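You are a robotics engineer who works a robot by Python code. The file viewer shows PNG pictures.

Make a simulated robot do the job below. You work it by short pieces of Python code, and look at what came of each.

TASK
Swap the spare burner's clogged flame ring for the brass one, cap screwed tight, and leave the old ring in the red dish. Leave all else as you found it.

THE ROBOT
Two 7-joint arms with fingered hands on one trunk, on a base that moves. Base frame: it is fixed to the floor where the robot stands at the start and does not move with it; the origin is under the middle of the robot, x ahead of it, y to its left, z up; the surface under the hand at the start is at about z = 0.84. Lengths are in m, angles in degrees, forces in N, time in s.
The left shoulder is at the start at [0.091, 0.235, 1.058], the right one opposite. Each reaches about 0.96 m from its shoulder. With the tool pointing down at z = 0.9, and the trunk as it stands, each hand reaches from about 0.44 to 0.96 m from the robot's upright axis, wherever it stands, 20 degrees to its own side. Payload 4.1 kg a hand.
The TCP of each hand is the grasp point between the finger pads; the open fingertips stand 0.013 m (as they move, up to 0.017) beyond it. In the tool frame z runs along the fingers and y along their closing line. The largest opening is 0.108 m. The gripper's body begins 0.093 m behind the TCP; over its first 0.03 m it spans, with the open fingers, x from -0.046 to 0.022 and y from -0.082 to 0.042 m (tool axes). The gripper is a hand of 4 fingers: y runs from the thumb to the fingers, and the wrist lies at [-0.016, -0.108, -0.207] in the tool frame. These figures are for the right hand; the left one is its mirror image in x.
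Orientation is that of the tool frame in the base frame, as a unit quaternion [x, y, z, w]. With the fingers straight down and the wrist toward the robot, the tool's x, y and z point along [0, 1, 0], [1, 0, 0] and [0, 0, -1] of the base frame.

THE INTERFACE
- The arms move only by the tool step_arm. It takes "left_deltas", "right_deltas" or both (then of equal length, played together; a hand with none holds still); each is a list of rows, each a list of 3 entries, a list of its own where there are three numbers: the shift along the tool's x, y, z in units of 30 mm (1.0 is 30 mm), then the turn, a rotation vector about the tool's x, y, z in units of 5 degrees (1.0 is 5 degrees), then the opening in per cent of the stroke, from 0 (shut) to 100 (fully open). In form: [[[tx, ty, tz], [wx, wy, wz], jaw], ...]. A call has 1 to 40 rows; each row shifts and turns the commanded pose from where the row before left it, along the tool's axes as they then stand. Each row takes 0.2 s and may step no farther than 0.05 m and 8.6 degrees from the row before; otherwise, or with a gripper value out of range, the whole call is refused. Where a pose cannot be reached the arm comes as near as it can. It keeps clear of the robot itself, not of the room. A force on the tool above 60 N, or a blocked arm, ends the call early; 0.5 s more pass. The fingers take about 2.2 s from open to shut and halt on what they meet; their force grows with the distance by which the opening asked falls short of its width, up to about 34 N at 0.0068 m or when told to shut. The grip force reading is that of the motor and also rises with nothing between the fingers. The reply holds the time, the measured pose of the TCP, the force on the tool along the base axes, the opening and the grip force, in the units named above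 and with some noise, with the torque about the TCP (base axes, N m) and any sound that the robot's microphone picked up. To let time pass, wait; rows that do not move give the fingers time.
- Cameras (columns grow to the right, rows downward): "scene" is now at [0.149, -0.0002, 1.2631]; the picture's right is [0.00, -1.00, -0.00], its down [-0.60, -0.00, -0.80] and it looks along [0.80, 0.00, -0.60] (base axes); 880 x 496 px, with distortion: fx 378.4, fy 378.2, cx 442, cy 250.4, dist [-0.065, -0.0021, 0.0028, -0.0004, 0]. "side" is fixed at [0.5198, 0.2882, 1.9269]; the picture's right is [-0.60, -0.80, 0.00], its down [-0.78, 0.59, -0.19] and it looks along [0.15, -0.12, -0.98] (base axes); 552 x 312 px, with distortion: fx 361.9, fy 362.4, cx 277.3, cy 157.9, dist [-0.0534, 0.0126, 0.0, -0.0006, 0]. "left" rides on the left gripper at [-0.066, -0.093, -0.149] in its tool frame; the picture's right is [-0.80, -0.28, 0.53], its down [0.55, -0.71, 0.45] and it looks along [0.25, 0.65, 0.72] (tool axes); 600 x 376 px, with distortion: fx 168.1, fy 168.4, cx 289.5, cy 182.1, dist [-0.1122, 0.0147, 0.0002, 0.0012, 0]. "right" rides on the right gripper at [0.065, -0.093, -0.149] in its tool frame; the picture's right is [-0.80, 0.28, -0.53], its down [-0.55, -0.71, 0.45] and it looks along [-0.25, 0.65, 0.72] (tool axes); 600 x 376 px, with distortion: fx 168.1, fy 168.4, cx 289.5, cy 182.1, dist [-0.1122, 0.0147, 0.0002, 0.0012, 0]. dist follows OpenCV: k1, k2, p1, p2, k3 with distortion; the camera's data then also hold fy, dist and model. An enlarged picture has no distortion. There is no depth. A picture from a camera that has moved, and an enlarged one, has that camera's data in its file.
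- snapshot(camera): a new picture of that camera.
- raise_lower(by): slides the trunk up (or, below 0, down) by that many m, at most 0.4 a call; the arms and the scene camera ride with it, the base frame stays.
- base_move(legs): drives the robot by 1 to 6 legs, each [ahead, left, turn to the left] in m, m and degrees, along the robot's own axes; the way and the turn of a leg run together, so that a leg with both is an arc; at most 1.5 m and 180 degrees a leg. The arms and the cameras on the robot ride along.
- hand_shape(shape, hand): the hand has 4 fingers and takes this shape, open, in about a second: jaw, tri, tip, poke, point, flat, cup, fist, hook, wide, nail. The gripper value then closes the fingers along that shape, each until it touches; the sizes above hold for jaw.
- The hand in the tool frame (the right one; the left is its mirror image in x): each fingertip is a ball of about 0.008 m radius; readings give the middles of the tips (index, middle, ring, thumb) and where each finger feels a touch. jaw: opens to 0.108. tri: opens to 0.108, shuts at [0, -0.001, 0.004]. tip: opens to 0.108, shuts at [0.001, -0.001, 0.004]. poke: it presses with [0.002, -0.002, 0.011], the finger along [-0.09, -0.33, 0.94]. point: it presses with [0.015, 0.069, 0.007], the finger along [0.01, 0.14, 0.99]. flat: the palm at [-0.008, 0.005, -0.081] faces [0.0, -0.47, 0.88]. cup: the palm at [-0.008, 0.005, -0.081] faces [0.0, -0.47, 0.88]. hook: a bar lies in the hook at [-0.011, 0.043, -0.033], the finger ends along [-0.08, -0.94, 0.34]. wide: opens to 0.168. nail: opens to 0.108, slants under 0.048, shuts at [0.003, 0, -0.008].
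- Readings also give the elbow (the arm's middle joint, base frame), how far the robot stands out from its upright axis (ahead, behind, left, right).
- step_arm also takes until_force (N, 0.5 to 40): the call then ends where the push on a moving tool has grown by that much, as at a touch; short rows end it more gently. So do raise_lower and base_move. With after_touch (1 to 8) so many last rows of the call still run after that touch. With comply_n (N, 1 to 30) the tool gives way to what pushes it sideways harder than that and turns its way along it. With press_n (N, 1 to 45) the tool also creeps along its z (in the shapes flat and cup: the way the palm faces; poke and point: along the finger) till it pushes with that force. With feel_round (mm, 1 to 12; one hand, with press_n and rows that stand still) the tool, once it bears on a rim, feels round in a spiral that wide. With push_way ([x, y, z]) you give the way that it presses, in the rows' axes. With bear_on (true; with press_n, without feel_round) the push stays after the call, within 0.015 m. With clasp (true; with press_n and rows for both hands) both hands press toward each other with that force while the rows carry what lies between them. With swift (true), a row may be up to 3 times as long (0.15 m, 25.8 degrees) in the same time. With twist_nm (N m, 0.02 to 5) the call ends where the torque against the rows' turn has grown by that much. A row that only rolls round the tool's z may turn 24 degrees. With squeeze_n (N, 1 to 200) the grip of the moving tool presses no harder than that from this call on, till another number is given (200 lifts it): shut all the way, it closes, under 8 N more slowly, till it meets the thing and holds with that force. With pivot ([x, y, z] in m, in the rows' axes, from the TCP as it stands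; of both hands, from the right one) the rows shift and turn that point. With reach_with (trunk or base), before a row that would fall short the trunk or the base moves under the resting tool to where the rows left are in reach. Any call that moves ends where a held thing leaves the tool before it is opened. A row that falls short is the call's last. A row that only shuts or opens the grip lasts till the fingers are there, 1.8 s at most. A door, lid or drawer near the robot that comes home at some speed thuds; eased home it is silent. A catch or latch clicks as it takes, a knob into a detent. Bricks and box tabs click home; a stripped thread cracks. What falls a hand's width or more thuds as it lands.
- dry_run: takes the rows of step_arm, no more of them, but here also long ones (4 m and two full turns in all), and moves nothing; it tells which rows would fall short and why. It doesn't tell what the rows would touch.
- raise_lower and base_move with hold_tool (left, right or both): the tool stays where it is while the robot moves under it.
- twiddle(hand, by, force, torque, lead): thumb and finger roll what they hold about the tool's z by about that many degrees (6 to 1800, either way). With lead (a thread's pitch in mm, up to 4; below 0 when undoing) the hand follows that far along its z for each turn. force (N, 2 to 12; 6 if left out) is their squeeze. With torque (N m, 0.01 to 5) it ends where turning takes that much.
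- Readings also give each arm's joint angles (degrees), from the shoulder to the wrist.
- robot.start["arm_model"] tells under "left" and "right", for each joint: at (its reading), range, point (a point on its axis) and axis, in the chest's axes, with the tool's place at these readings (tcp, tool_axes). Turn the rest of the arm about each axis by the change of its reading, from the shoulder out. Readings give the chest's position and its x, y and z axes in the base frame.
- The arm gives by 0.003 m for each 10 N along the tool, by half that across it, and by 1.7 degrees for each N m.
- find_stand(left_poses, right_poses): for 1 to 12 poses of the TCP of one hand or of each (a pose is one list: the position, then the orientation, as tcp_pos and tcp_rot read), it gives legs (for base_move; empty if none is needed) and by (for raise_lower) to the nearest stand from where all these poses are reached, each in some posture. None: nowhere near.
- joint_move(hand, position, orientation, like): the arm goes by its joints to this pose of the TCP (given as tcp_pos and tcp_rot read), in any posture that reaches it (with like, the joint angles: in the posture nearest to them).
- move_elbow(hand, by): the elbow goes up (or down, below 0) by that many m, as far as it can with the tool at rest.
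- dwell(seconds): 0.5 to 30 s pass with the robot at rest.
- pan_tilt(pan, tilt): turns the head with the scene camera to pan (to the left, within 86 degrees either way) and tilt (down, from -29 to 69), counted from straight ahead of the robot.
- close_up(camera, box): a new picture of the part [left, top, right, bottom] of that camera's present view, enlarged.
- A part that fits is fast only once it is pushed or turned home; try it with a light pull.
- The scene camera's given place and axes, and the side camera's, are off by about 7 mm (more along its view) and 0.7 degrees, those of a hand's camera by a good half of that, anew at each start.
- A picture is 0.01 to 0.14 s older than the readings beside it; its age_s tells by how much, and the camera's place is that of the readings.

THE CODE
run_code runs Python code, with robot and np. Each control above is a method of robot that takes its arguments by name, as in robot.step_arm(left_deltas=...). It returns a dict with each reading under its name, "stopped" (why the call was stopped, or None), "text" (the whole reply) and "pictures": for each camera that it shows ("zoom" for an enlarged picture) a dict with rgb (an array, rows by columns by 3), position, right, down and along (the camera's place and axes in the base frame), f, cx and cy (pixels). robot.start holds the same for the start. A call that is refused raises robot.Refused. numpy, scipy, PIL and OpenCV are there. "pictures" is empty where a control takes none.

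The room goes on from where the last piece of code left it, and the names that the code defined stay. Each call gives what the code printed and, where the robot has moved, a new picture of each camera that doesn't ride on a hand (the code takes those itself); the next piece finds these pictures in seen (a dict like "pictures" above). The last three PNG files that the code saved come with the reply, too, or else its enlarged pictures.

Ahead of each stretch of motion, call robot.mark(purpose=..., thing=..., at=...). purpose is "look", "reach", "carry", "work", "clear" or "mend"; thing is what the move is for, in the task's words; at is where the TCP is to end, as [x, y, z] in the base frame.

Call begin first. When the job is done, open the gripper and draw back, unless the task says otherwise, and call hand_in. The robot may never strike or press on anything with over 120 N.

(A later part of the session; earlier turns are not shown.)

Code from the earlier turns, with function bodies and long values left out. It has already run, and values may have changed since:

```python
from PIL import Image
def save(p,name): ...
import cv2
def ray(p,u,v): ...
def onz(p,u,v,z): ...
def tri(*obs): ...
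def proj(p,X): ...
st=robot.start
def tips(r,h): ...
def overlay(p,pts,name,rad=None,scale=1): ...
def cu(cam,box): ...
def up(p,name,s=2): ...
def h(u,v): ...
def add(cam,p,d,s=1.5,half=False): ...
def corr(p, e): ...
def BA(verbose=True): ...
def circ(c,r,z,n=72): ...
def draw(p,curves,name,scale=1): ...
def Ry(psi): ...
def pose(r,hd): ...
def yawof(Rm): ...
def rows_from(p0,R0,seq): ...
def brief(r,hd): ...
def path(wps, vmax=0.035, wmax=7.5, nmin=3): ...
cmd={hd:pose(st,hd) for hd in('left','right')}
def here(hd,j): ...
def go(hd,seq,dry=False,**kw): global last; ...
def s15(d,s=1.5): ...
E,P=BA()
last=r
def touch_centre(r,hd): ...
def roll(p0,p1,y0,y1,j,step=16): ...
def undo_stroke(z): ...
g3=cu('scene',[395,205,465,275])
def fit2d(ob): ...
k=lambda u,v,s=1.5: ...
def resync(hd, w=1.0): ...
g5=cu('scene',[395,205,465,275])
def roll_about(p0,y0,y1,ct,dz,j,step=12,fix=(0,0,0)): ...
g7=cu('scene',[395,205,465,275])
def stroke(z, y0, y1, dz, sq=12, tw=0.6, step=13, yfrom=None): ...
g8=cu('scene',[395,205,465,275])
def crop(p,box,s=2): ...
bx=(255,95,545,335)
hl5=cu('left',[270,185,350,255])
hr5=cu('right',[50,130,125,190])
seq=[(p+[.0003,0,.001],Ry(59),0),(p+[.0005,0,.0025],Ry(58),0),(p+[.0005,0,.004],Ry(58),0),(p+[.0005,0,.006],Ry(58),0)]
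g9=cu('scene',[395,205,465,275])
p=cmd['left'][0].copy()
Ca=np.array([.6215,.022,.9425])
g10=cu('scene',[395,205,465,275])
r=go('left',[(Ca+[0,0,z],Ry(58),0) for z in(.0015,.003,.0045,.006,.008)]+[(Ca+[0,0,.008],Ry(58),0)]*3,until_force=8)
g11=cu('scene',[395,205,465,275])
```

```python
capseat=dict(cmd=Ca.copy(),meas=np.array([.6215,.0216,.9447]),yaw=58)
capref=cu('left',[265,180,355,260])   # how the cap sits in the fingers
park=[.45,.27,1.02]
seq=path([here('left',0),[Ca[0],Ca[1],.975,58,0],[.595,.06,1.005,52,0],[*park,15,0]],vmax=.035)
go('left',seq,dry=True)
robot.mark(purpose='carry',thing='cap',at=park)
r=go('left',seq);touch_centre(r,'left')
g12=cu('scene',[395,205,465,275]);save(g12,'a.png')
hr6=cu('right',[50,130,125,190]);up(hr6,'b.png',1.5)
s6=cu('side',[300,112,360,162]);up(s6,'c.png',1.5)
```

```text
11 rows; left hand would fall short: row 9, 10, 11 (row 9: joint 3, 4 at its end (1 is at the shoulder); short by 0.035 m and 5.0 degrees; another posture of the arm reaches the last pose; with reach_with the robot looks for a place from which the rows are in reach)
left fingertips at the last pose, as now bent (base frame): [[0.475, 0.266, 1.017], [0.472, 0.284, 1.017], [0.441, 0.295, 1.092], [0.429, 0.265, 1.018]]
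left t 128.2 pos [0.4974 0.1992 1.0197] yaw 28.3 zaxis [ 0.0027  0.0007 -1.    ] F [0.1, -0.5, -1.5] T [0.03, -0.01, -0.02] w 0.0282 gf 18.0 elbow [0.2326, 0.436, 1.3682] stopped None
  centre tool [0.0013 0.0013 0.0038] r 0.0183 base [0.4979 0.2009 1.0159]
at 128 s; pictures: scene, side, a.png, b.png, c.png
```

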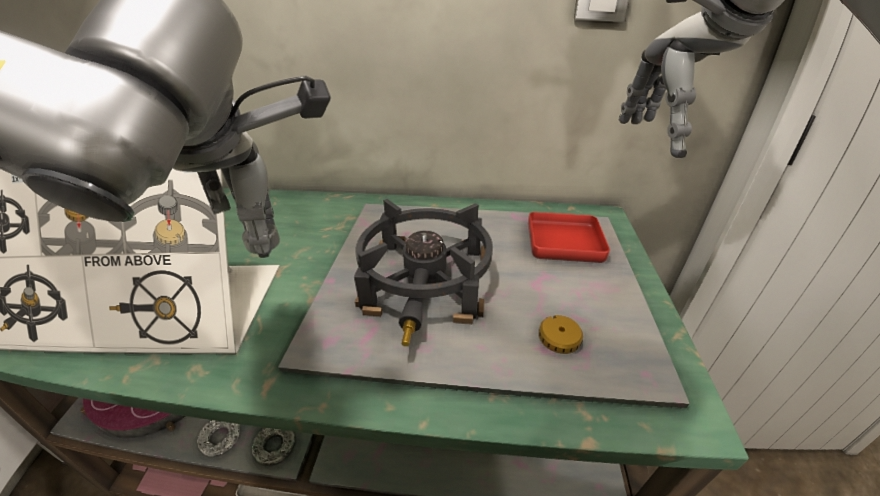

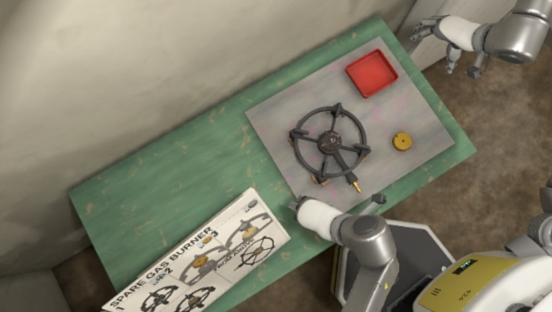

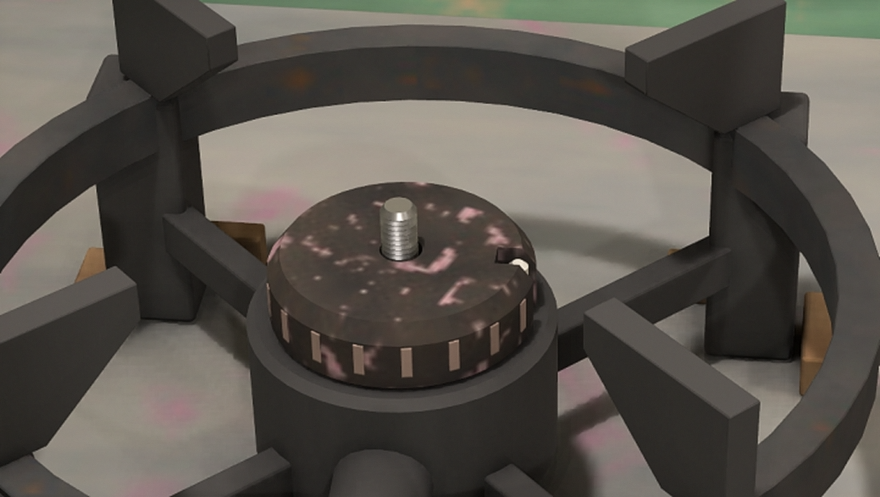

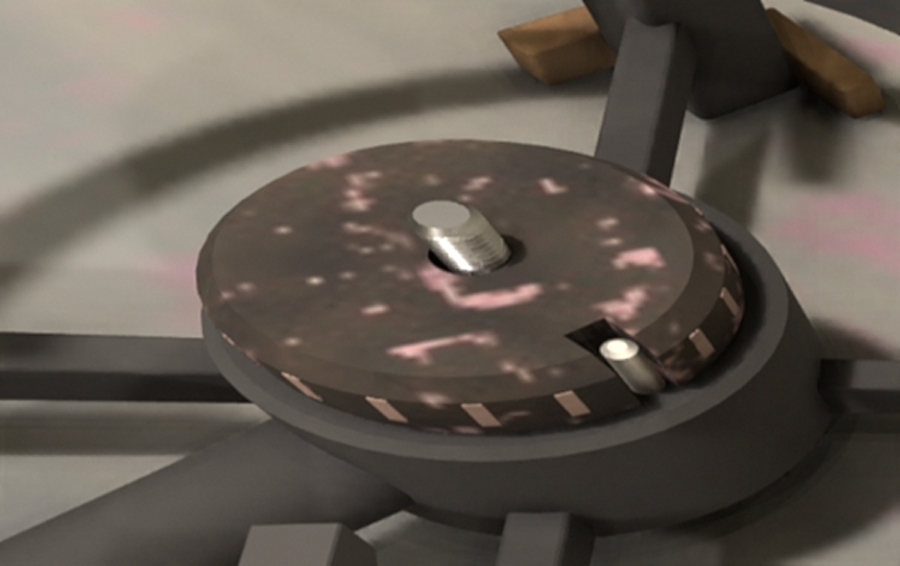

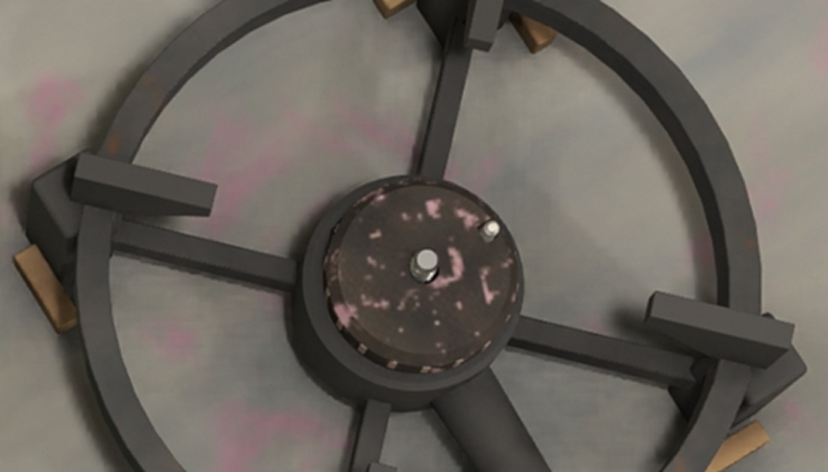

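```python
print(last['text'])
hl7=robot.snapshot(camera='left')['pictures']['left'];up(hl7,'a.png',1.5)
zr2=cu('scene',[525,300,600,370]);save(zr2,'b.png')
sr2=cu('side',[378,120,428,164]);hrr2=cu('right',[100,255,190,335])
Image.fromarray(np.vstack([cv2.resize(sr2['rgb'].astype('uint8'),None,fx=1.5,fy=1.5,interpolation=cv2.INTER_CUBIC)[:, :828],cv2.resize(hrr2['rgb'].astype('uint8'),None,fx=1.5,fy=1.5,interpolation=cv2.INTER_CUBIC)[:, :828]])).save('c.png')
print(sr2['rgb'].shape,hrr2['rgb'].shape)
cS=lambda p:corr(p,E['scene']);cD=lambda p:corr(p,E['side']);cR=lambda p:corr(p,E['right']);cL=lambda p:corr(p,E['left'])
stud=tri((cS(g12),398.5,205),(cR(hr6),*k(442,215)),(cD(s6),*k(427,259)));print('stud top',stud)
pin=tri((cS(g12),520,266),(cR(hr6),*k(617,348)),(cD(s6),*k(490,228)));print('pin top',pin)
d=pin[0]-stud[0];print(np.degrees(np.arctan2(d[1],d[0])),np.hypot(*d[:2]))
print('ring top',tri((cS(g12),401,249),(cR(hr6),*k(469,255))))
```

```text
t: 128.2
left_tcp_pos: [0.4974, 0.1992, 1.0197]
left_tcp_rot: [0.513, 0.859, 0.001, 0.001]
left_ft_force: [0.1, -0.5, -1.5]
left_ft_torque: [0.03, -0.01, -0.02]
left_grip_width: 0.0282
left_grip_force: 18.0
left_shape: tri
left_fingertips: [[-0.0094, 0.0216, 0.004], [0.0093, 0.0224, 0.0042], [0.0268, -0.0042, -0.0716], [0.0015, -0.0231, 0.0028]]
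left_touch: [[-0.008, 0.017, 0.0043], [0.0061, 0.0189, 0.0037], -, [0.0011, -0.017, 0.0033]]
left_joint angles: [148.6, 68.4, -127.4, 144.3, 86.4, -69.6, 121.2]
left_elbow: [0.2326, 0.436, 1.3682]
left hand out of reach, approached as far as the arm can: row 8 (row 8: joint 4 at its end (1 is at the shoulder); short by 0.005 m and 1.0 degrees)
right_tcp_pos: [0.6243, -0.2741, 1.0977]
right_tcp_rot: [0.707, 0.707, 0.001, -0.001]
right_ft_force: [0.0, 0.4, -0.8]
right_ft_torque: [0.01, -0.05, 0.0]
right_grip_width: 0.1076
right_grip_force: 0.1
right_shape: jaw
right_fingertips: [[0.009, 0.0613, 0.0048], [-0.0102, 0.0616, 0.0034], [-0.028, 0.0623, -0.0002], [-0.0069, -0.0612, 0.0015]]
right_joint angles: [82.0, 70.1, -38.0, 93.1, -103.4, 96.2, -142.4]
right_elbow: [0.3398, -0.5189, 1.1377]
left joints allow a turn about the tool's z of: [0.0, -110.0]
trunk travel left (down, up): [-0.55, 0.39]
robot x, y, heading: [-0.002, -0.0003, -0.1]
stands out: [0.707, 0.289, 0.515, 0.599]
chest position: [0.0029, -0.0015, 1.0442]
chest axes: [[1.0, 0.0, -0.0036], [0.0, 1.0, 0.0007], [0.0036, -0.0007, 1.0]]
head pan, tilt: [0.1, 36.7]
(315, 552, 3) (377, 600, 3)
stud top (array([0.6204, 0.0226, 0.9384]), [0.0009, 0.0013, 0.0006])
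pin top (array([ 0.6177, -0.0026,  0.9245]), [0.0012, 0.0015, 0.0003])
-96.07381366373768 0.025321341569658453
ring top (array([0.6202, 0.0228, 0.9268]), [0.0009, 0.0009])
at 128 s; pictures: a.png, b.png, c.png
```

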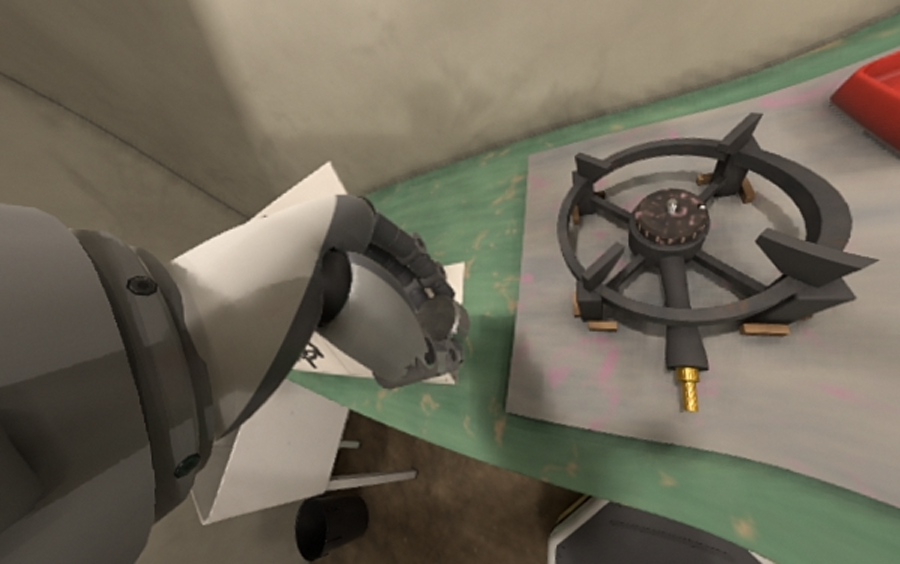

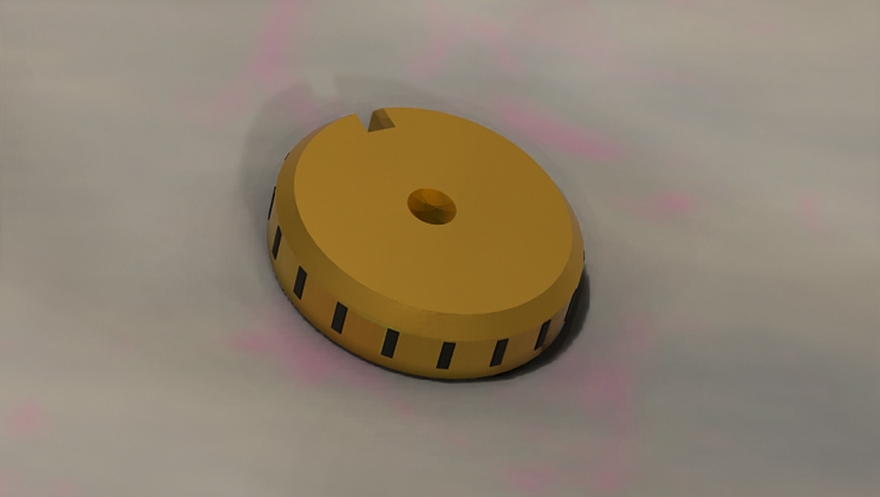

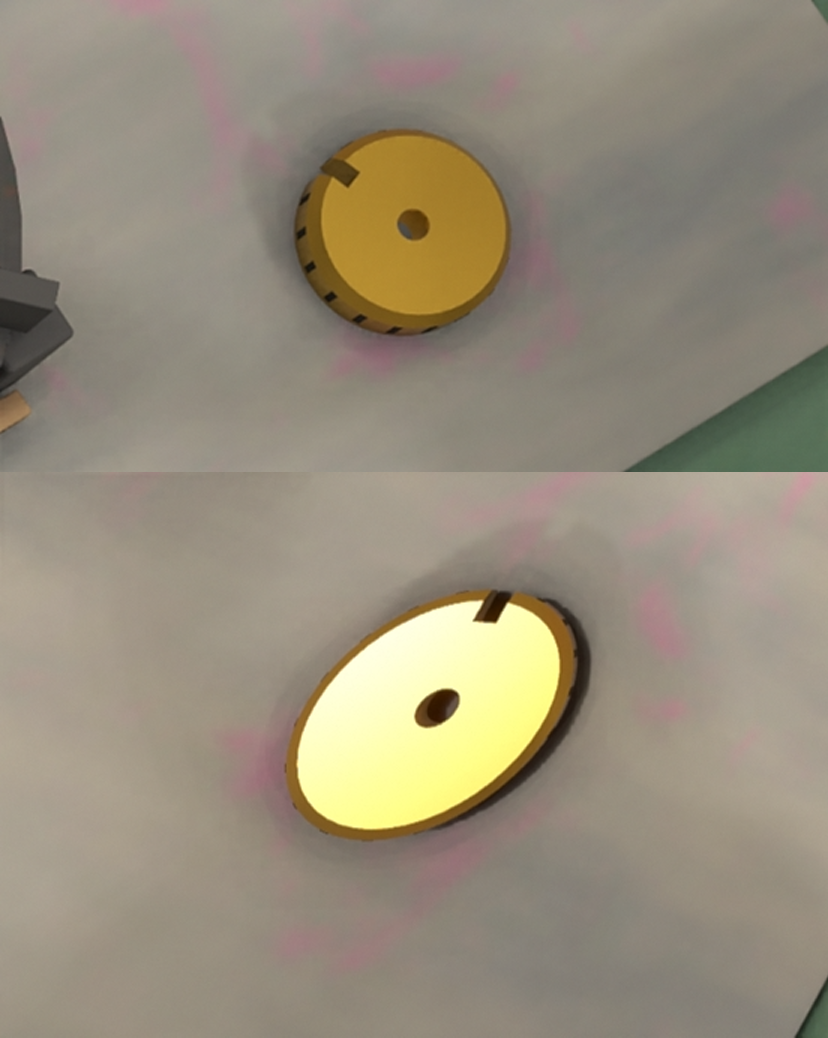

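```python
cmd['left']=pose(last,'left')
hb=tri((cS(zr2),432,206.5),(cD(sr2),*k(413,224.5)),(cR(hrr2),*k(437,708-472)));print('brass hole',hb)
zt=.8688
for nm,p,ctr,n1,n2 in[('scene',cS(zr2),(432,206.5),(368,132),(395.5,126.5)),('side',cD(sr2),k(413,224.5),k(359,174),k(348,187)),('right',cR(hrr2),k(437,236),k(473,621-472),k(496,622-472))]:
    o=onz(p,*ctr,zt);a=onz(p,*n1,zt);b=onz(p,*n2,zt);d=(a+b)/2-o
    print(nm,o,'az %.1f'%np.degrees(np.arctan2(d[1],d[0])),'r %.4f w %.4f'%(np.hypot(*d[:2]),np.linalg.norm(a-b)))
p=cR(hr6);o=onz(p,*k(469,255),.927);a=onz(p,*k(565,335),.927);b=onz(p,*k(604,319),.927);d=(a+b)/2-o;print('old notch az %.1f'%np.degrees(np.arctan2(d[1],d[0])),np.hypot(*d[:2]),np.linalg.norm(a-b))
zd2=cu('scene',[515,200,625,275]);save(zd2,'a.png')
sd2=cu('side',[335,42,410,104]);up(sd2,'b.png',1.5)
resync('right',1)
S=np.array([.6206,.0226])
seq=path([here('right',100),[.63,-.14,1.05,-70,85],[*S,.985,-96,72]])
go('right',seq+[(np.r_[S,.9225],Ry(-96),72)],dry=True)
```

```text
brass hole (array([ 0.4933, -0.1661,  0.869 ]), [0.0009, 0.0007, 0.0015])
scene [ 0.4927 -0.1667  0.8688] az 13.9 r 0.0206 w 0.0060
side [ 0.4931 -0.1669  0.8688] az 14.3 r 0.0205 w 0.0050
right [ 0.4942 -0.1649  0.8688] az 13.8 r 0.0209 w 0.0055
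old notch az -95.3 0.020633095318345337 0.005541031625252618
18 rows; every row is in reach
right fingertips at the last pose, as now bent (base frame): [[0.623, -0.038, 0.918], [0.604, -0.037, 0.918], [0.586, -0.035, 0.922], [0.619, 0.085, 0.92]]
at 128 s; pictures: scene, side, a.png, b.png
```

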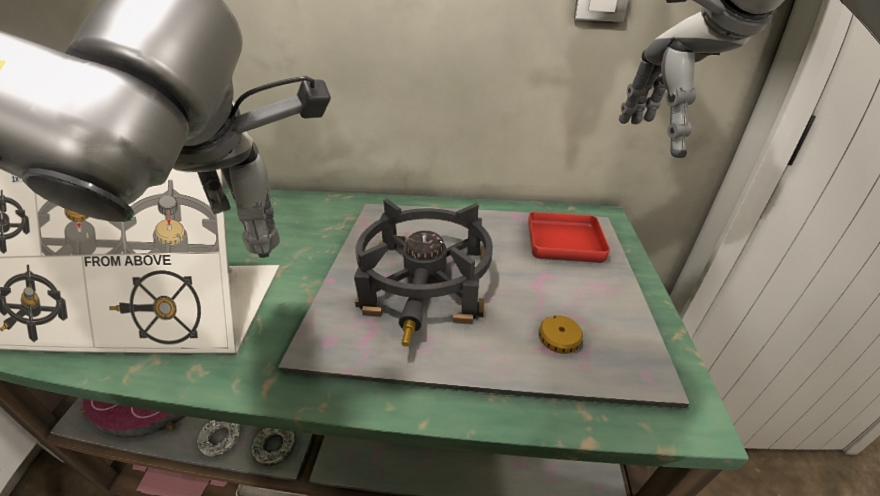

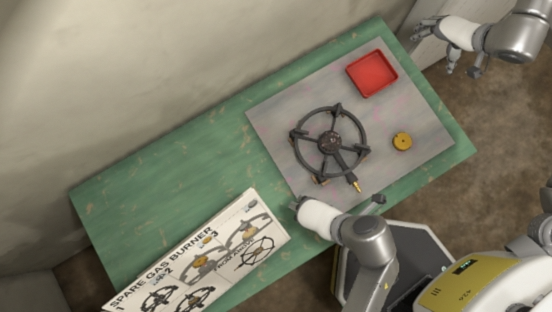

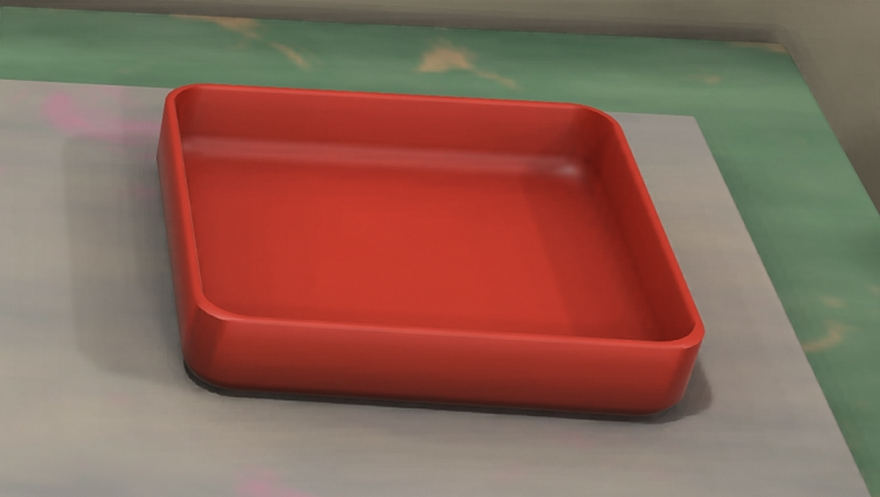

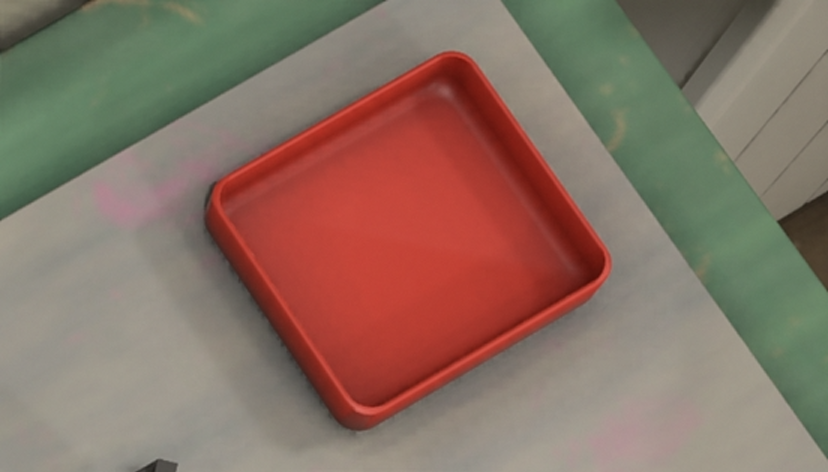

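```python
dc=[tri((cS(zd2),*a),(cD(sd2),*k(*b))) for a,b in[((176,89),(217,187)),((603,110),(457,54)),((697,343),(606,272)),((208,310),(363,411))]]
print(dc);DC=np.mean([d[0] for d in dc],0);print('dish',DC)
robot.mark(purpose='reach',thing='clogged flame ring',at=[*S,.922])
r=robot.hand_shape(shape='tri',hand='right');last=r
seq=path([here('right',100),[.63,-.14,1.05,-72,82],[*S,.975,-96,68]])
r=go('right',seq);print(r['right_fingertips'],r['right_joint angles']);brief(r,'left')
h1=cu('right',[200,160,340,290]);overlay(cR(h1),np.r_[tips(r,'right'),[stud[0],pin[0]]],'b.png',.004,1.5)
g13=cu('scene',[375,170,475,285]);overlay(cS(g13),np.r_[tips(r,'right'),[stud[0],pin[0]]],'a.png',.008)
```

```text
[(array([ 0.7804, -0.1778,  0.8776]), [0.001, 0.001]), (array([ 0.7659, -0.2974,  0.8784]), [0.001, 0.001]), (array([ 0.6545, -0.2849,  0.8775]), [0.0015, 0.0015]), (array([ 0.6684, -0.1642,  0.8783]), [0.0001, 0.0001])]
dish [ 0.7173 -0.2311  0.878 ]
right t 134.0 pos [0.6221 0.0246 0.9763] yaw -95.7 zaxis [ 0.002  -0.0001 -1.    ] F [0.0, -0.2, 0.1] T [0.01, 0.01, -0.03] w 0.0723 gf 0.0 elbow [0.4183, -0.1307, 1.2496] stopped None
[[0.0095, 0.0438, 0.0047], [-0.0095, 0.0438, 0.0033], [-0.0265, -0.0084, -0.0589], [-0.0057, -0.0446, 0.0027]] [122.7, 14.9, -116.0, 52.0, -59.7, 108.0, -39.5]
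left t 134.0 pos [0.4975 0.2011 1.0192] yaw 28.3 zaxis [ 0.0027  0.0007 -1.    ] F [0.8, 0.5, -1.0] T [-0.02, 0.0, 0.0] w 0.0289 gf 18.0 elbow [0.2311, 0.4335, 1.3704] stopped None
at 134 s; pictures: scene, side, b.png, a.png
```

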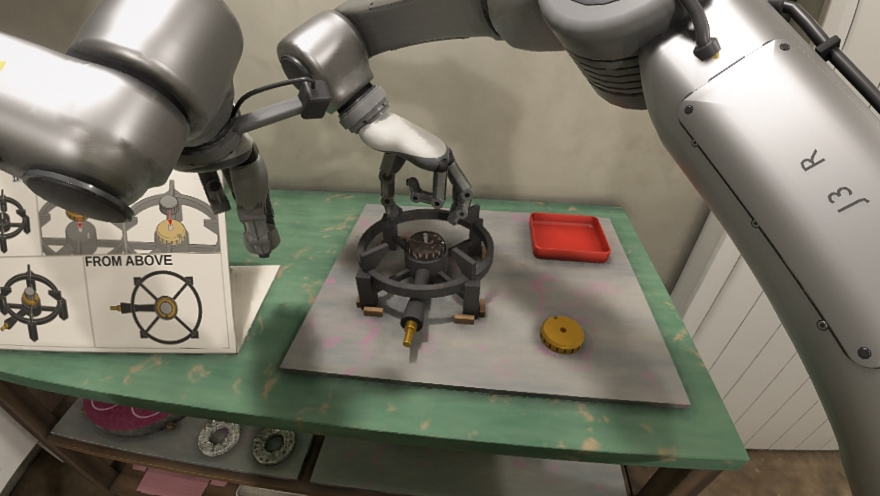

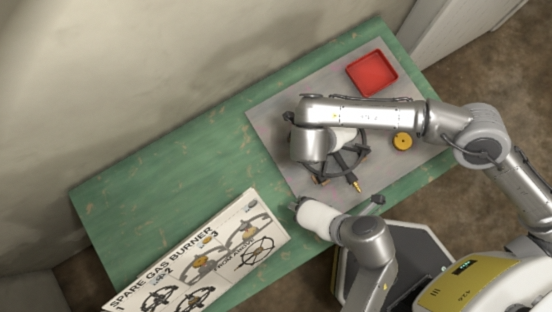

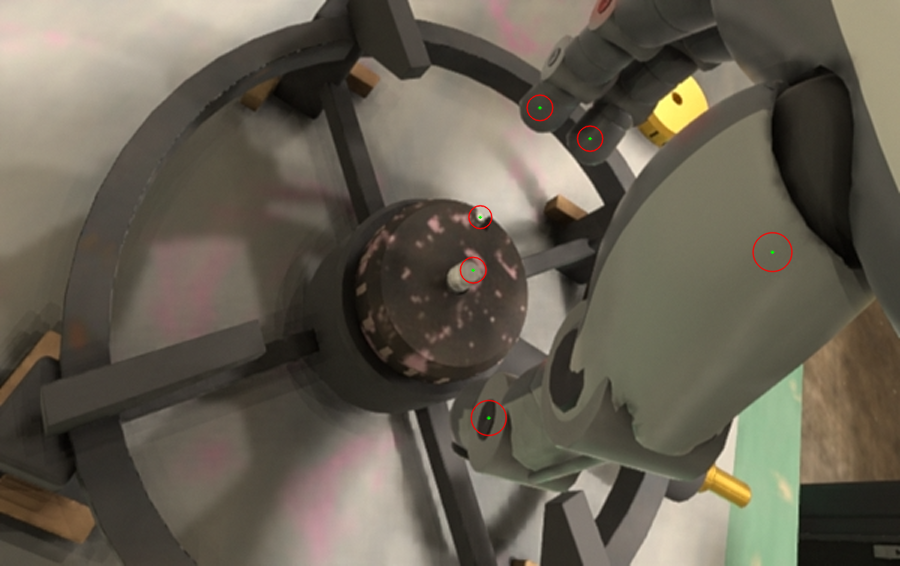

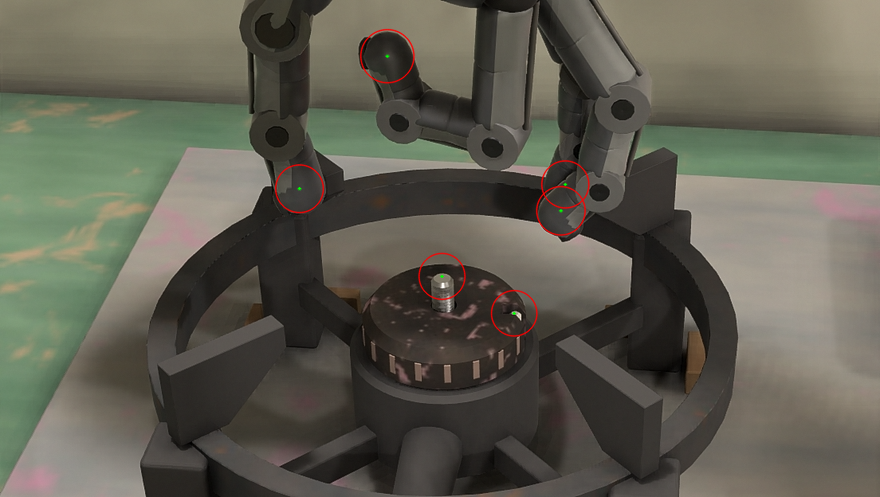

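```python
print(onz(cS(g13),492,147,1.0),onz(cS(g13),492,147,1.01))
resync('right',.8)
G=np.r_[S,.9222]
robot.mark(purpose='reach',thing='clogged flame ring',at=list(G))
r=go('right',path([here('right',68),[*G,-96,66]],vmax=.014),until_force=4)
assert not r['stopped']
resync('right',.6)
r=go('right',[(G,Ry(-96),0)]*5,squeeze_n=15);ct=touch_centre(r,'right');print(r.get('right_mean force'),r['right_fingertips'],r.get('right_touch'))
oldgrip=r
h2=cu('right',[230,160,340,260]);up(h2,'b.png',1.5)
g14=cu('scene',[390,200,465,280]);save(g14,'a.png')
```

```text
[0.6029 0.0043 1.    ] [0.5855 0.004  1.01  ]
right t 136.6 pos [0.6193 0.0226 0.9203] yaw -95.7 zaxis [ 0. -0. -1.] F [-0.1, -0.2, -0.5] T [0.0, 0.0, 0.04] w 0.0712 gf 0.0 elbow [0.4284, -0.1326, 1.2262] stopped None
right t 138.1 pos [0.6211 0.0226 0.922 ] yaw -95.7 zaxis [ 0. -0. -1.] F [-0.3, -0.3, -0.3] T [-0.02, 0.03, -0.02] w 0.0511 gf 15.6 elbow [0.4293, -0.1333, 1.2232] stopped None
  centre tool [-0.0002  0.0012  0.0036] r 0.0282 base [0.6208 0.0214 0.9184]
[0.17, -0.15, 0.03] [[0.0108, 0.0331, 0.0037], [-0.0094, 0.033, 0.0045], [-0.0274, -0.0078, -0.0636], [-0.0033, -0.0334, 0.0028]] [[0.0086, 0.028, 0.0028], [-0.0068, 0.0286, 0.0049], None, [-0.002, -0.0269, 0.003]]
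at 138 s; pictures: scene, side, b.png, a.png
```

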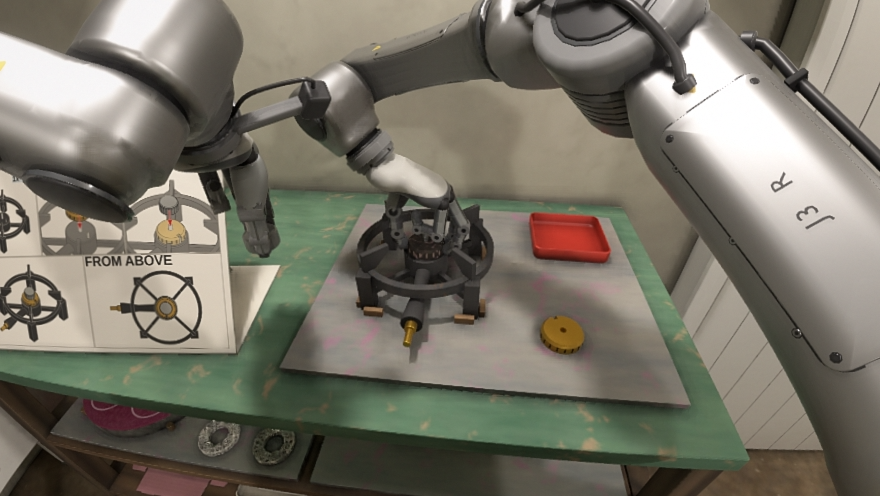

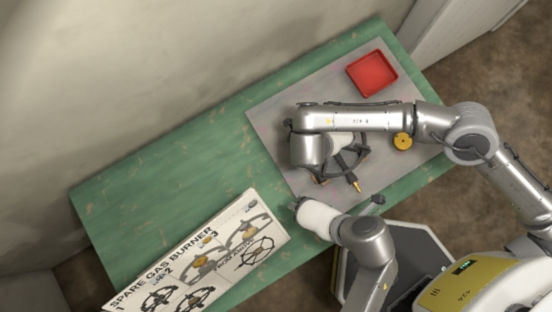

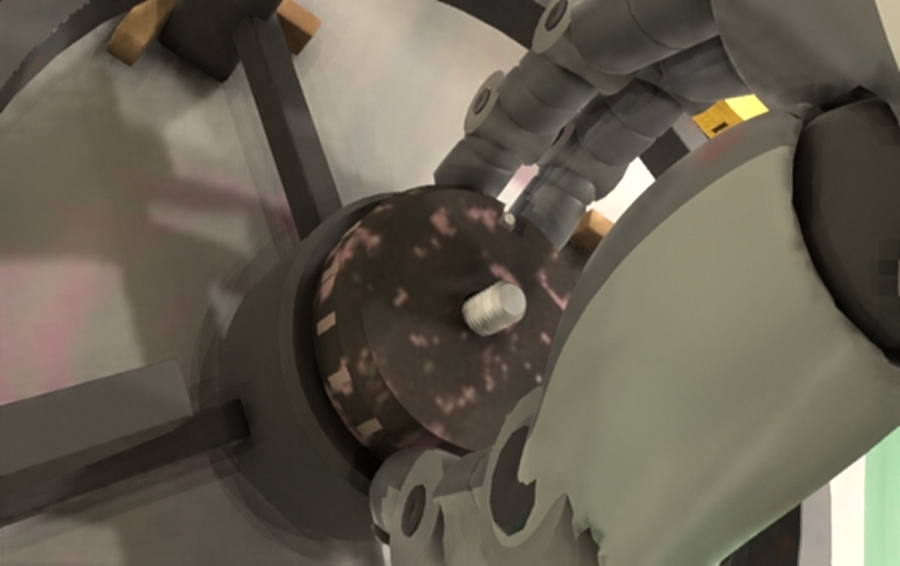

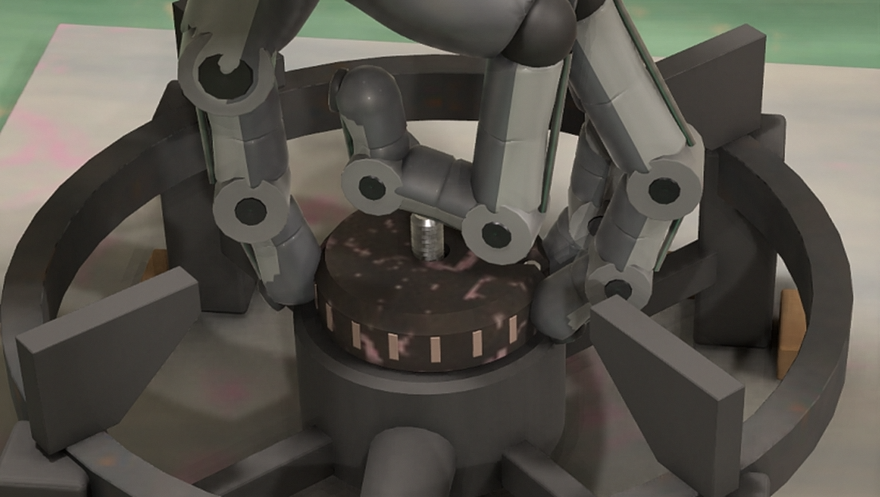

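```python
ringseat=dict(cmd=G.copy(),meas=pose(last,'right')[0].copy())
robot.mark(purpose='carry',thing='clogged flame ring',at=[DC[0],DC[1],.867])
r=go('right',[(G+[0,0,z],Ry(-96),0) for z in(.002,.005,.010,.015,.020,.025,.030,.035)],until_force=10)
ct=touch_centre(r,'right');print(r['right_fingertips'],r.get('right_touch'),[k_ for k_ in r if k_ not in st])
oldlift=r
h3=cu('right',[230,160,340,260]);up(h3,'b.png',1.5)
g15=cu('scene',[390,185,465,280]);save(g15,'a.png')
```

```text
right t 140.2 pos [0.6197 0.022  0.9578] yaw -95.7 zaxis [ 0. -0. -1.] F [0.3, 0.1, -1.3] T [0.0, -0.01, 0.0] w 0.0484 gf 14.5 elbow [0.4227, -0.1343, 1.2434] stopped None
  centre tool [0.0011 0.0013 0.0041] r 0.0282 base [0.6207 0.0206 0.9537]
[[0.0106, 0.0326, 0.0052], [-0.0087, 0.0339, 0.004], [-0.0271, -0.0045, -0.0705], [-0.0033, -0.0334, 0.0028]] [[0.0075, 0.0287, 0.005], [-0.0078, 0.028, 0.0043], None, [-0.0017, -0.0268, 0.003]] ['left_touch', 'right_touch', "right joints allow a turn about the tool's z of"]
at 140 s; pictures: scene, side, b.png, a.png
```

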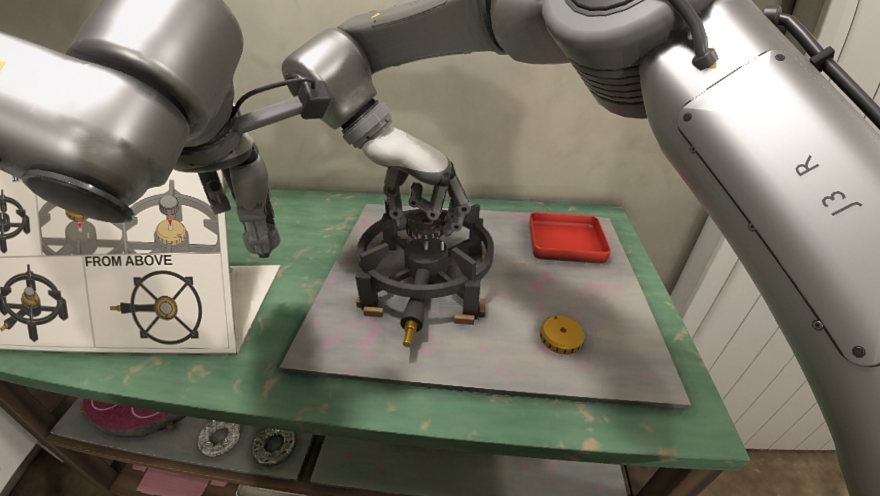

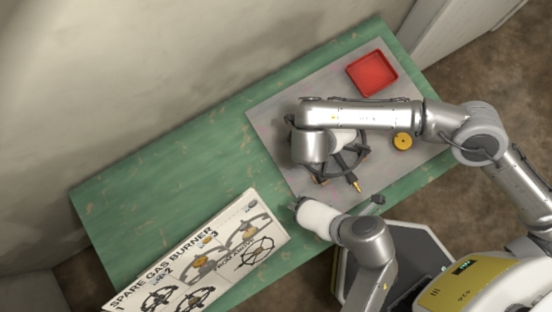

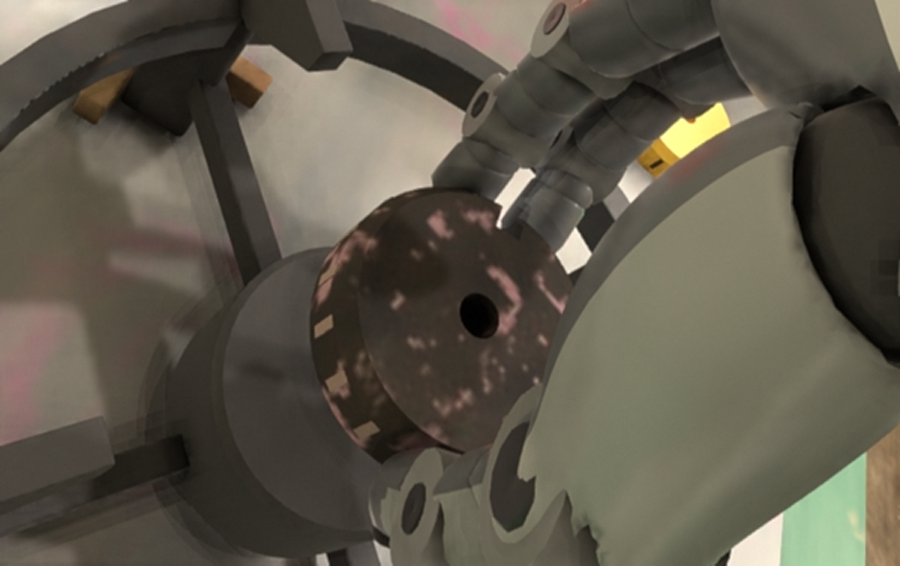

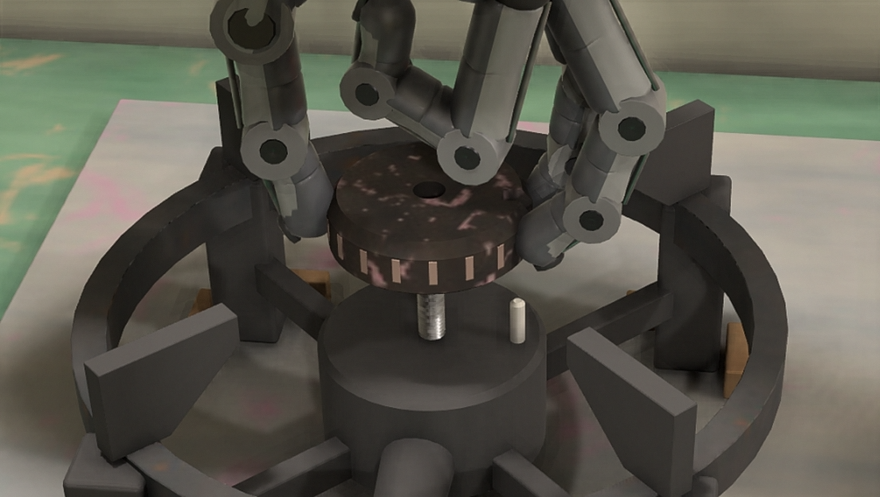

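```python
yd=-55;D=DC-Ry(yd)@[0,.005,0]
robot.mark(purpose='carry',thing='clogged flame ring',at=[D[0],D[1],.866])
seq=path([here('right',0),[S[0]+.002,S[1]-.008,.985,-95,0],[.665,-.11,.995,-75,0],[D[0]-.004,D[1]+.012,.955,yd-2,0],[D[0],D[1],.885,yd,0]],vmax=.03)
rr=go('right',seq+[(np.r_[D[:2],.862],Ry(yd),0)],dry=True)
assert 'every row is in reach' in rr['text']
r=go('right',seq)
assert not r['stopped']
g16=cu('scene',[515,170,625,275]);save(g16,'a.png')
h4=cu('right',[200,130,380,290]);up(h4,'b.png',1.5)
```

```text
15 rows; every row is in reach
right fingertips at the last pose, as now bent (base frame): [[0.74, -0.249, 0.857], [0.725, -0.26, 0.858], [0.689, -0.24, 0.933], [0.692, -0.202, 0.859]]
right t 144.3 pos [ 0.7136 -0.2286  0.8859] yaw -54.8 zaxis [ 0.0025 -0.0013 -1.    ] F [0.0, -0.7, -0.9] T [0.0, -0.02, -0.02] w 0.0487 gf 14.6 elbow [0.4122, -0.3434, 1.2467] stopped None
at 144 s; pictures: scene, side, a.png, b.png
```

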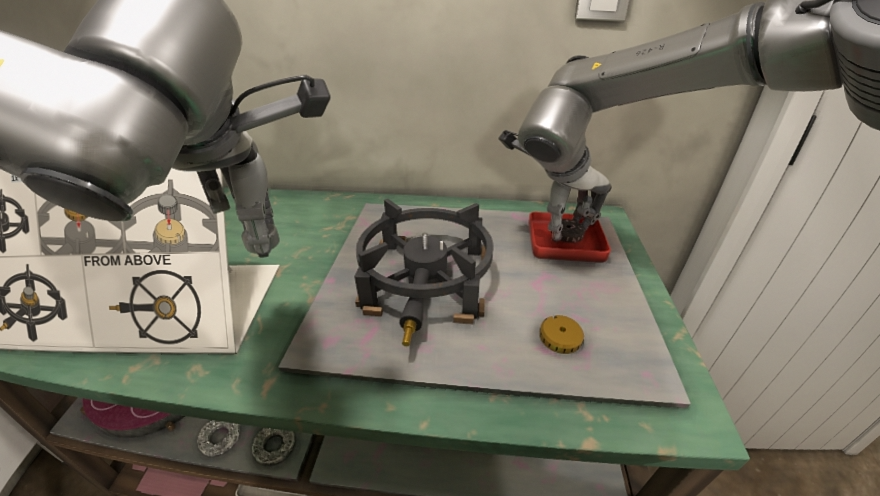

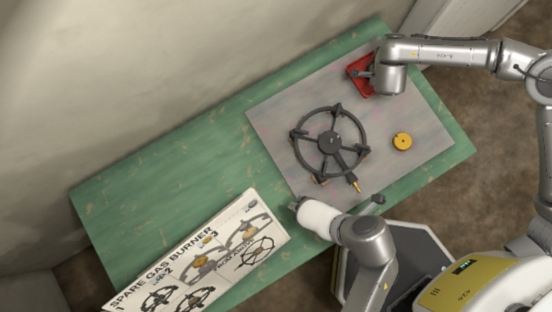

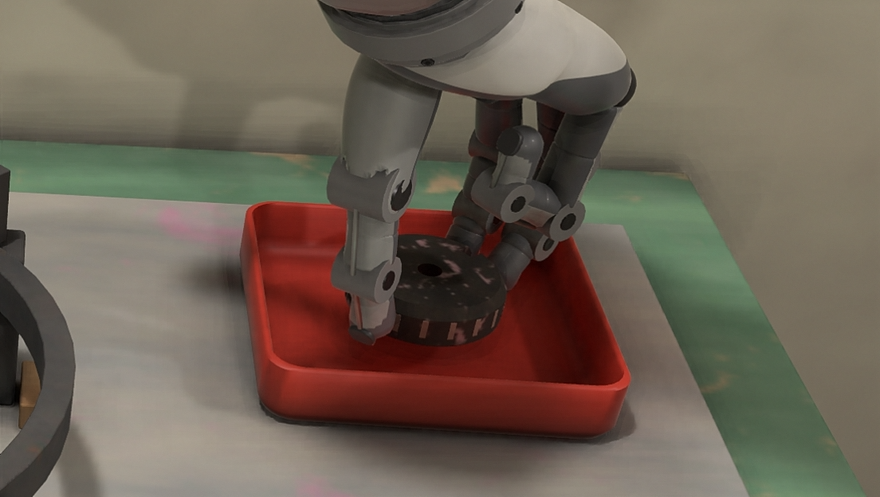

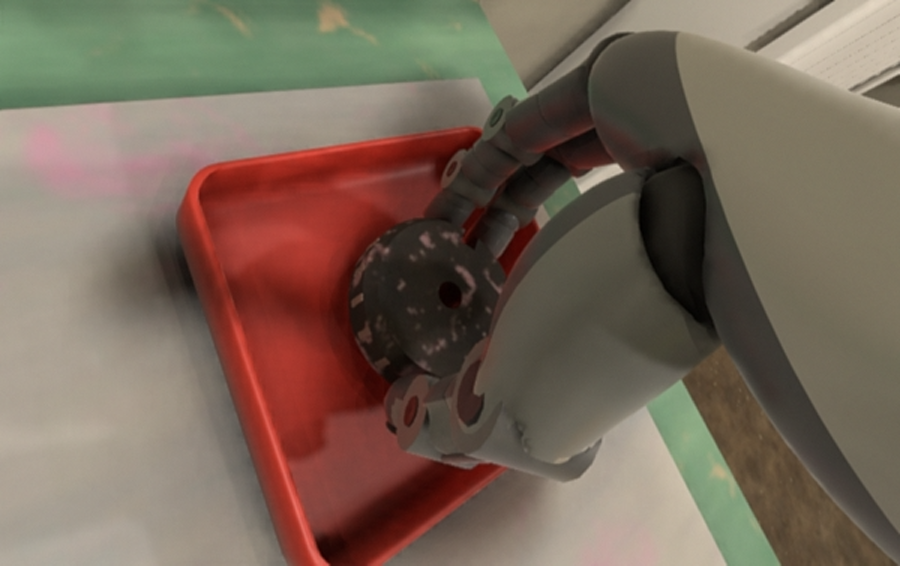

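```python
r=go('right',[(np.r_[D[:2],z],Ry(yd),0) for z in(.880,.875,.871,.868,.866,.864,.862,.860)],until_force=2.5)
print(r['right_fingertips'],r.get('right_touch'))
assert r['stopped'] and pose(r,'right')[0][2]<.872
cmd['right']=(np.r_[D[:2],pose(r,'right')[0][2]],Ry(yd))
p=cmd['right'][0].copy()
B=np.array([.4933,-.1663]);yb=14
robot.mark(purpose='clear',thing='clogged flame ring',at=[p[0],p[1],.91])
r=go('right',[(p,Ry(yd),61)]*2);print(r['right_fingertips'],r.get('right_touch'))
robot.mark(purpose='reach',thing='brass flame ring',at=[*B,.865])
seq=path([here('right',61),[p[0]-.002,p[1],.905,yd,61],[.63,-.225,.945,-28,66],[.515,-.18,.935,8,68],[*B,.895,yb,68]],vmax=.03)
rr=go('right',seq+[(np.r_[B,.862],Ry(yb),68)],dry=True)
assert 'every row is in reach' in rr['text']
r=go('right',seq)
h5=cu('right',[220,160,340,270]);up(h5,'b.png',1.5)
g17=cu('scene',[510,270,620,375]);overlay(cS(g17),tips(r,'right'),'a.png',.008)
```

```text
right t 146.0 pos [ 0.713  -0.2271  0.869 ] yaw -54.8 zaxis [ 0.0031 -0.0032 -1.    ] F [0.5, -1.2, -1.4] T [0.0, -0.01, 0.02] w 0.0487 gf 14.9 elbow [0.415, -0.3404, 1.2369] stopped stopped in row 6 (right hand): the force on the tool changed by as much as was asked; the commanded pose now lies on the row's line, as far along as the tool got
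[[0.0087, 0.0321, 0.0057], [-0.0098, 0.0333, 0.0042], [-0.0271, -0.0045, -0.0705], [-0.0033, -0.0334, 0.0028]] [[0.0074, 0.0281, 0.0053], [-0.0078, 0.0284, 0.0039], None, [-0.0018, -0.0277, 0.0026]]
right t 147.7 pos [ 0.713  -0.2269  0.8691] yaw -54.8 zaxis [ 0.0025 -0.0013 -1.    ] F [0.4, 0.0, -0.3] T [-0.03, -0.03, -0.02] w 0.0671 gf 0.2 elbow [0.415, -0.3404, 1.2369] stopped None
[[0.0088, 0.0408, 0.0047], [-0.0105, 0.0412, 0.0034], [-0.0265, -0.0064, -0.0605], [-0.0043, -0.0415, 0.0041]] None
16 rows; every row is in reach
right fingertips at the last pose, as now bent (base frame): [[0.529, -0.148, 0.856], [0.534, -0.167, 0.857], [0.492, -0.195, 0.921], [0.453, -0.181, 0.858]]
right t 151.2 pos [ 0.4918 -0.1664  0.8945] yaw 14.2 zaxis [ 0.0004 -0.0028 -1.    ] F [0.2, 0.1, 0.2] T [0.02, 0.0, -0.01] w 0.0737 gf 0.0 elbow [0.2997, -0.4771, 1.2796] stopped None
at 151 s; pictures: scene, side, b.png, a.png
```

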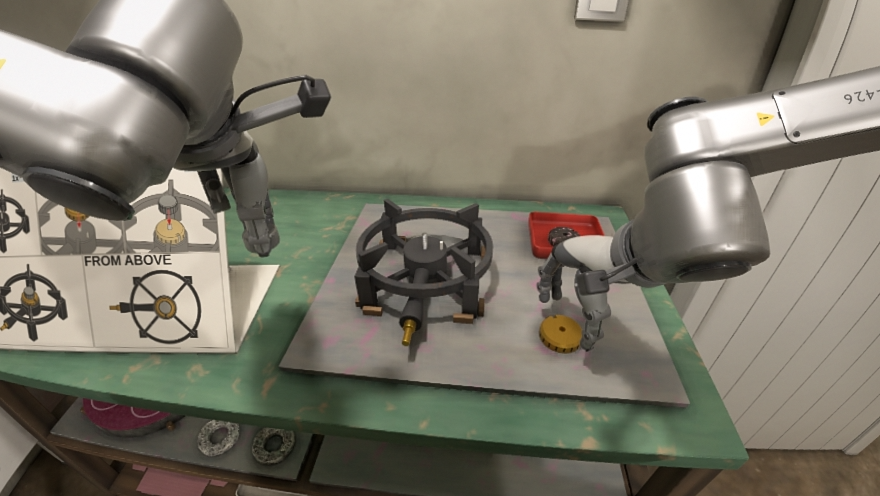

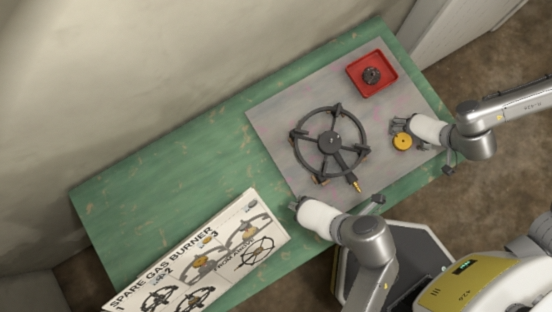

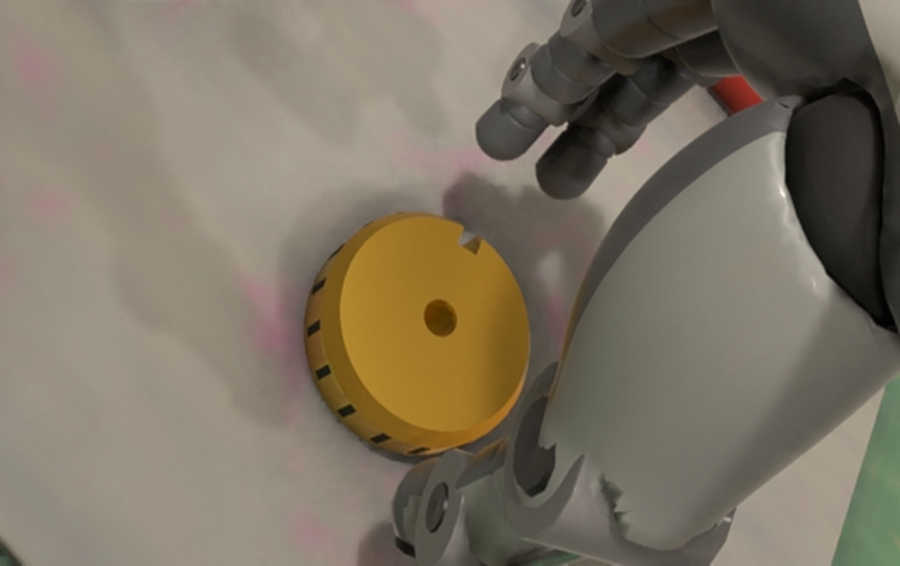

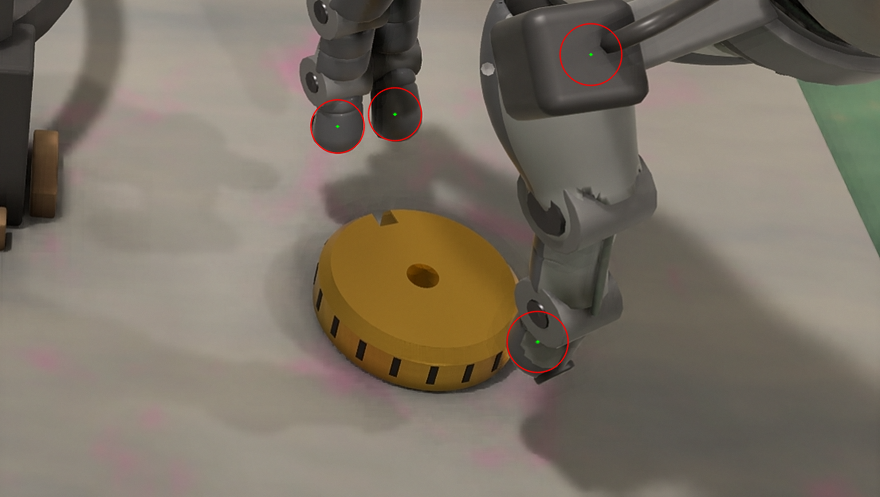

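```python
hb2=tri((cR(h5),*k(440,318)),(cS(g17),422.5,275.5));print(hb2)
print(onz(cR(h5),*k(440,318),.869),onz(cS(g17),422.5,275.5,.869))
p=cR(h5);o=onz(p,*k(440,318),.869);a=onz(p,*k(459,243),.869);b=onz(p,*k(476,255),.869);d=(a+b)/2-o;print('az',np.degrees(np.arctan2(d[1],d[0])),np.hypot(*d[:2]),np.linalg.norm(a-b))
B=(hb2[0][:2]+B)/2
resync('right',.7)
Gb=np.r_[B,.8655]
robot.mark(purpose='reach',thing='brass flame ring',at=list(Gb))
r=go('right',path([here('right',68),[*Gb,yb,66]],vmax=.009),until_force=3)
if r['stopped']: Gb[2]=pose(r,'right')[0][2]+.0005;cmd['right']=(cmd['right'][0],Ry(yb))
else: resync('right',.6)
r=go('right',[(Gb,Ry(yb),0)]*6,squeeze_n=15);ct=touch_centre(r,'right');print(r.get('right_mean force'),r['right_fingertips'],r.get('right_touch'))
h6=cu('right',[230,160,340,260]);up(h6,'b.png',1.5)
g18=cu('scene',[510,270,620,375]);save(g18,'a.png')
```

```text
(array([ 0.4924, -0.1665,  0.8693]), [0.0, 0.0])
[ 0.4927 -0.1665  0.869 ] [ 0.4927 -0.1667  0.869 ]
az 13.21590903426405 0.020878529580901913 0.005629226476535904
right t 152.9 pos [ 0.4934 -0.1671  0.8658] yaw 14.1 zaxis [-0.0009 -0.0044 -1.    ] F [0.4, 0.4, 0.3] T [-0.01, 0.02, -0.03] w 0.0721 gf 0.2 elbow [0.3173, -0.4709, 1.269] stopped None
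right t 155.4 pos [ 0.4926 -0.1665  0.8642] yaw 14.1 zaxis [-0.0009 -0.0044 -1.    ] F [-0.1, -1.4, 1.3] T [0.0, 0.0, 0.01] w 0.0496 gf 14.6 elbow [0.3162, -0.4714, 1.2666] stopped None
  centre tool [ 0.0008 -0.      0.0039] r 0.0280 base [ 0.4924 -0.1657  0.8603]
[0.56, -0.72, 1.24] [[0.0098, 0.0312, 0.0042], [-0.0089, 0.0324, 0.003], [-0.027, -0.0049, -0.0706], [-0.0024, -0.0337, 0.0031]] [[0.0083, 0.027, 0.0045], [-0.0077, 0.0267, 0.0037], None, [-0.002, -0.0279, 0.0034]]
at 155 s; pictures: scene, side, b.png, a.png
```

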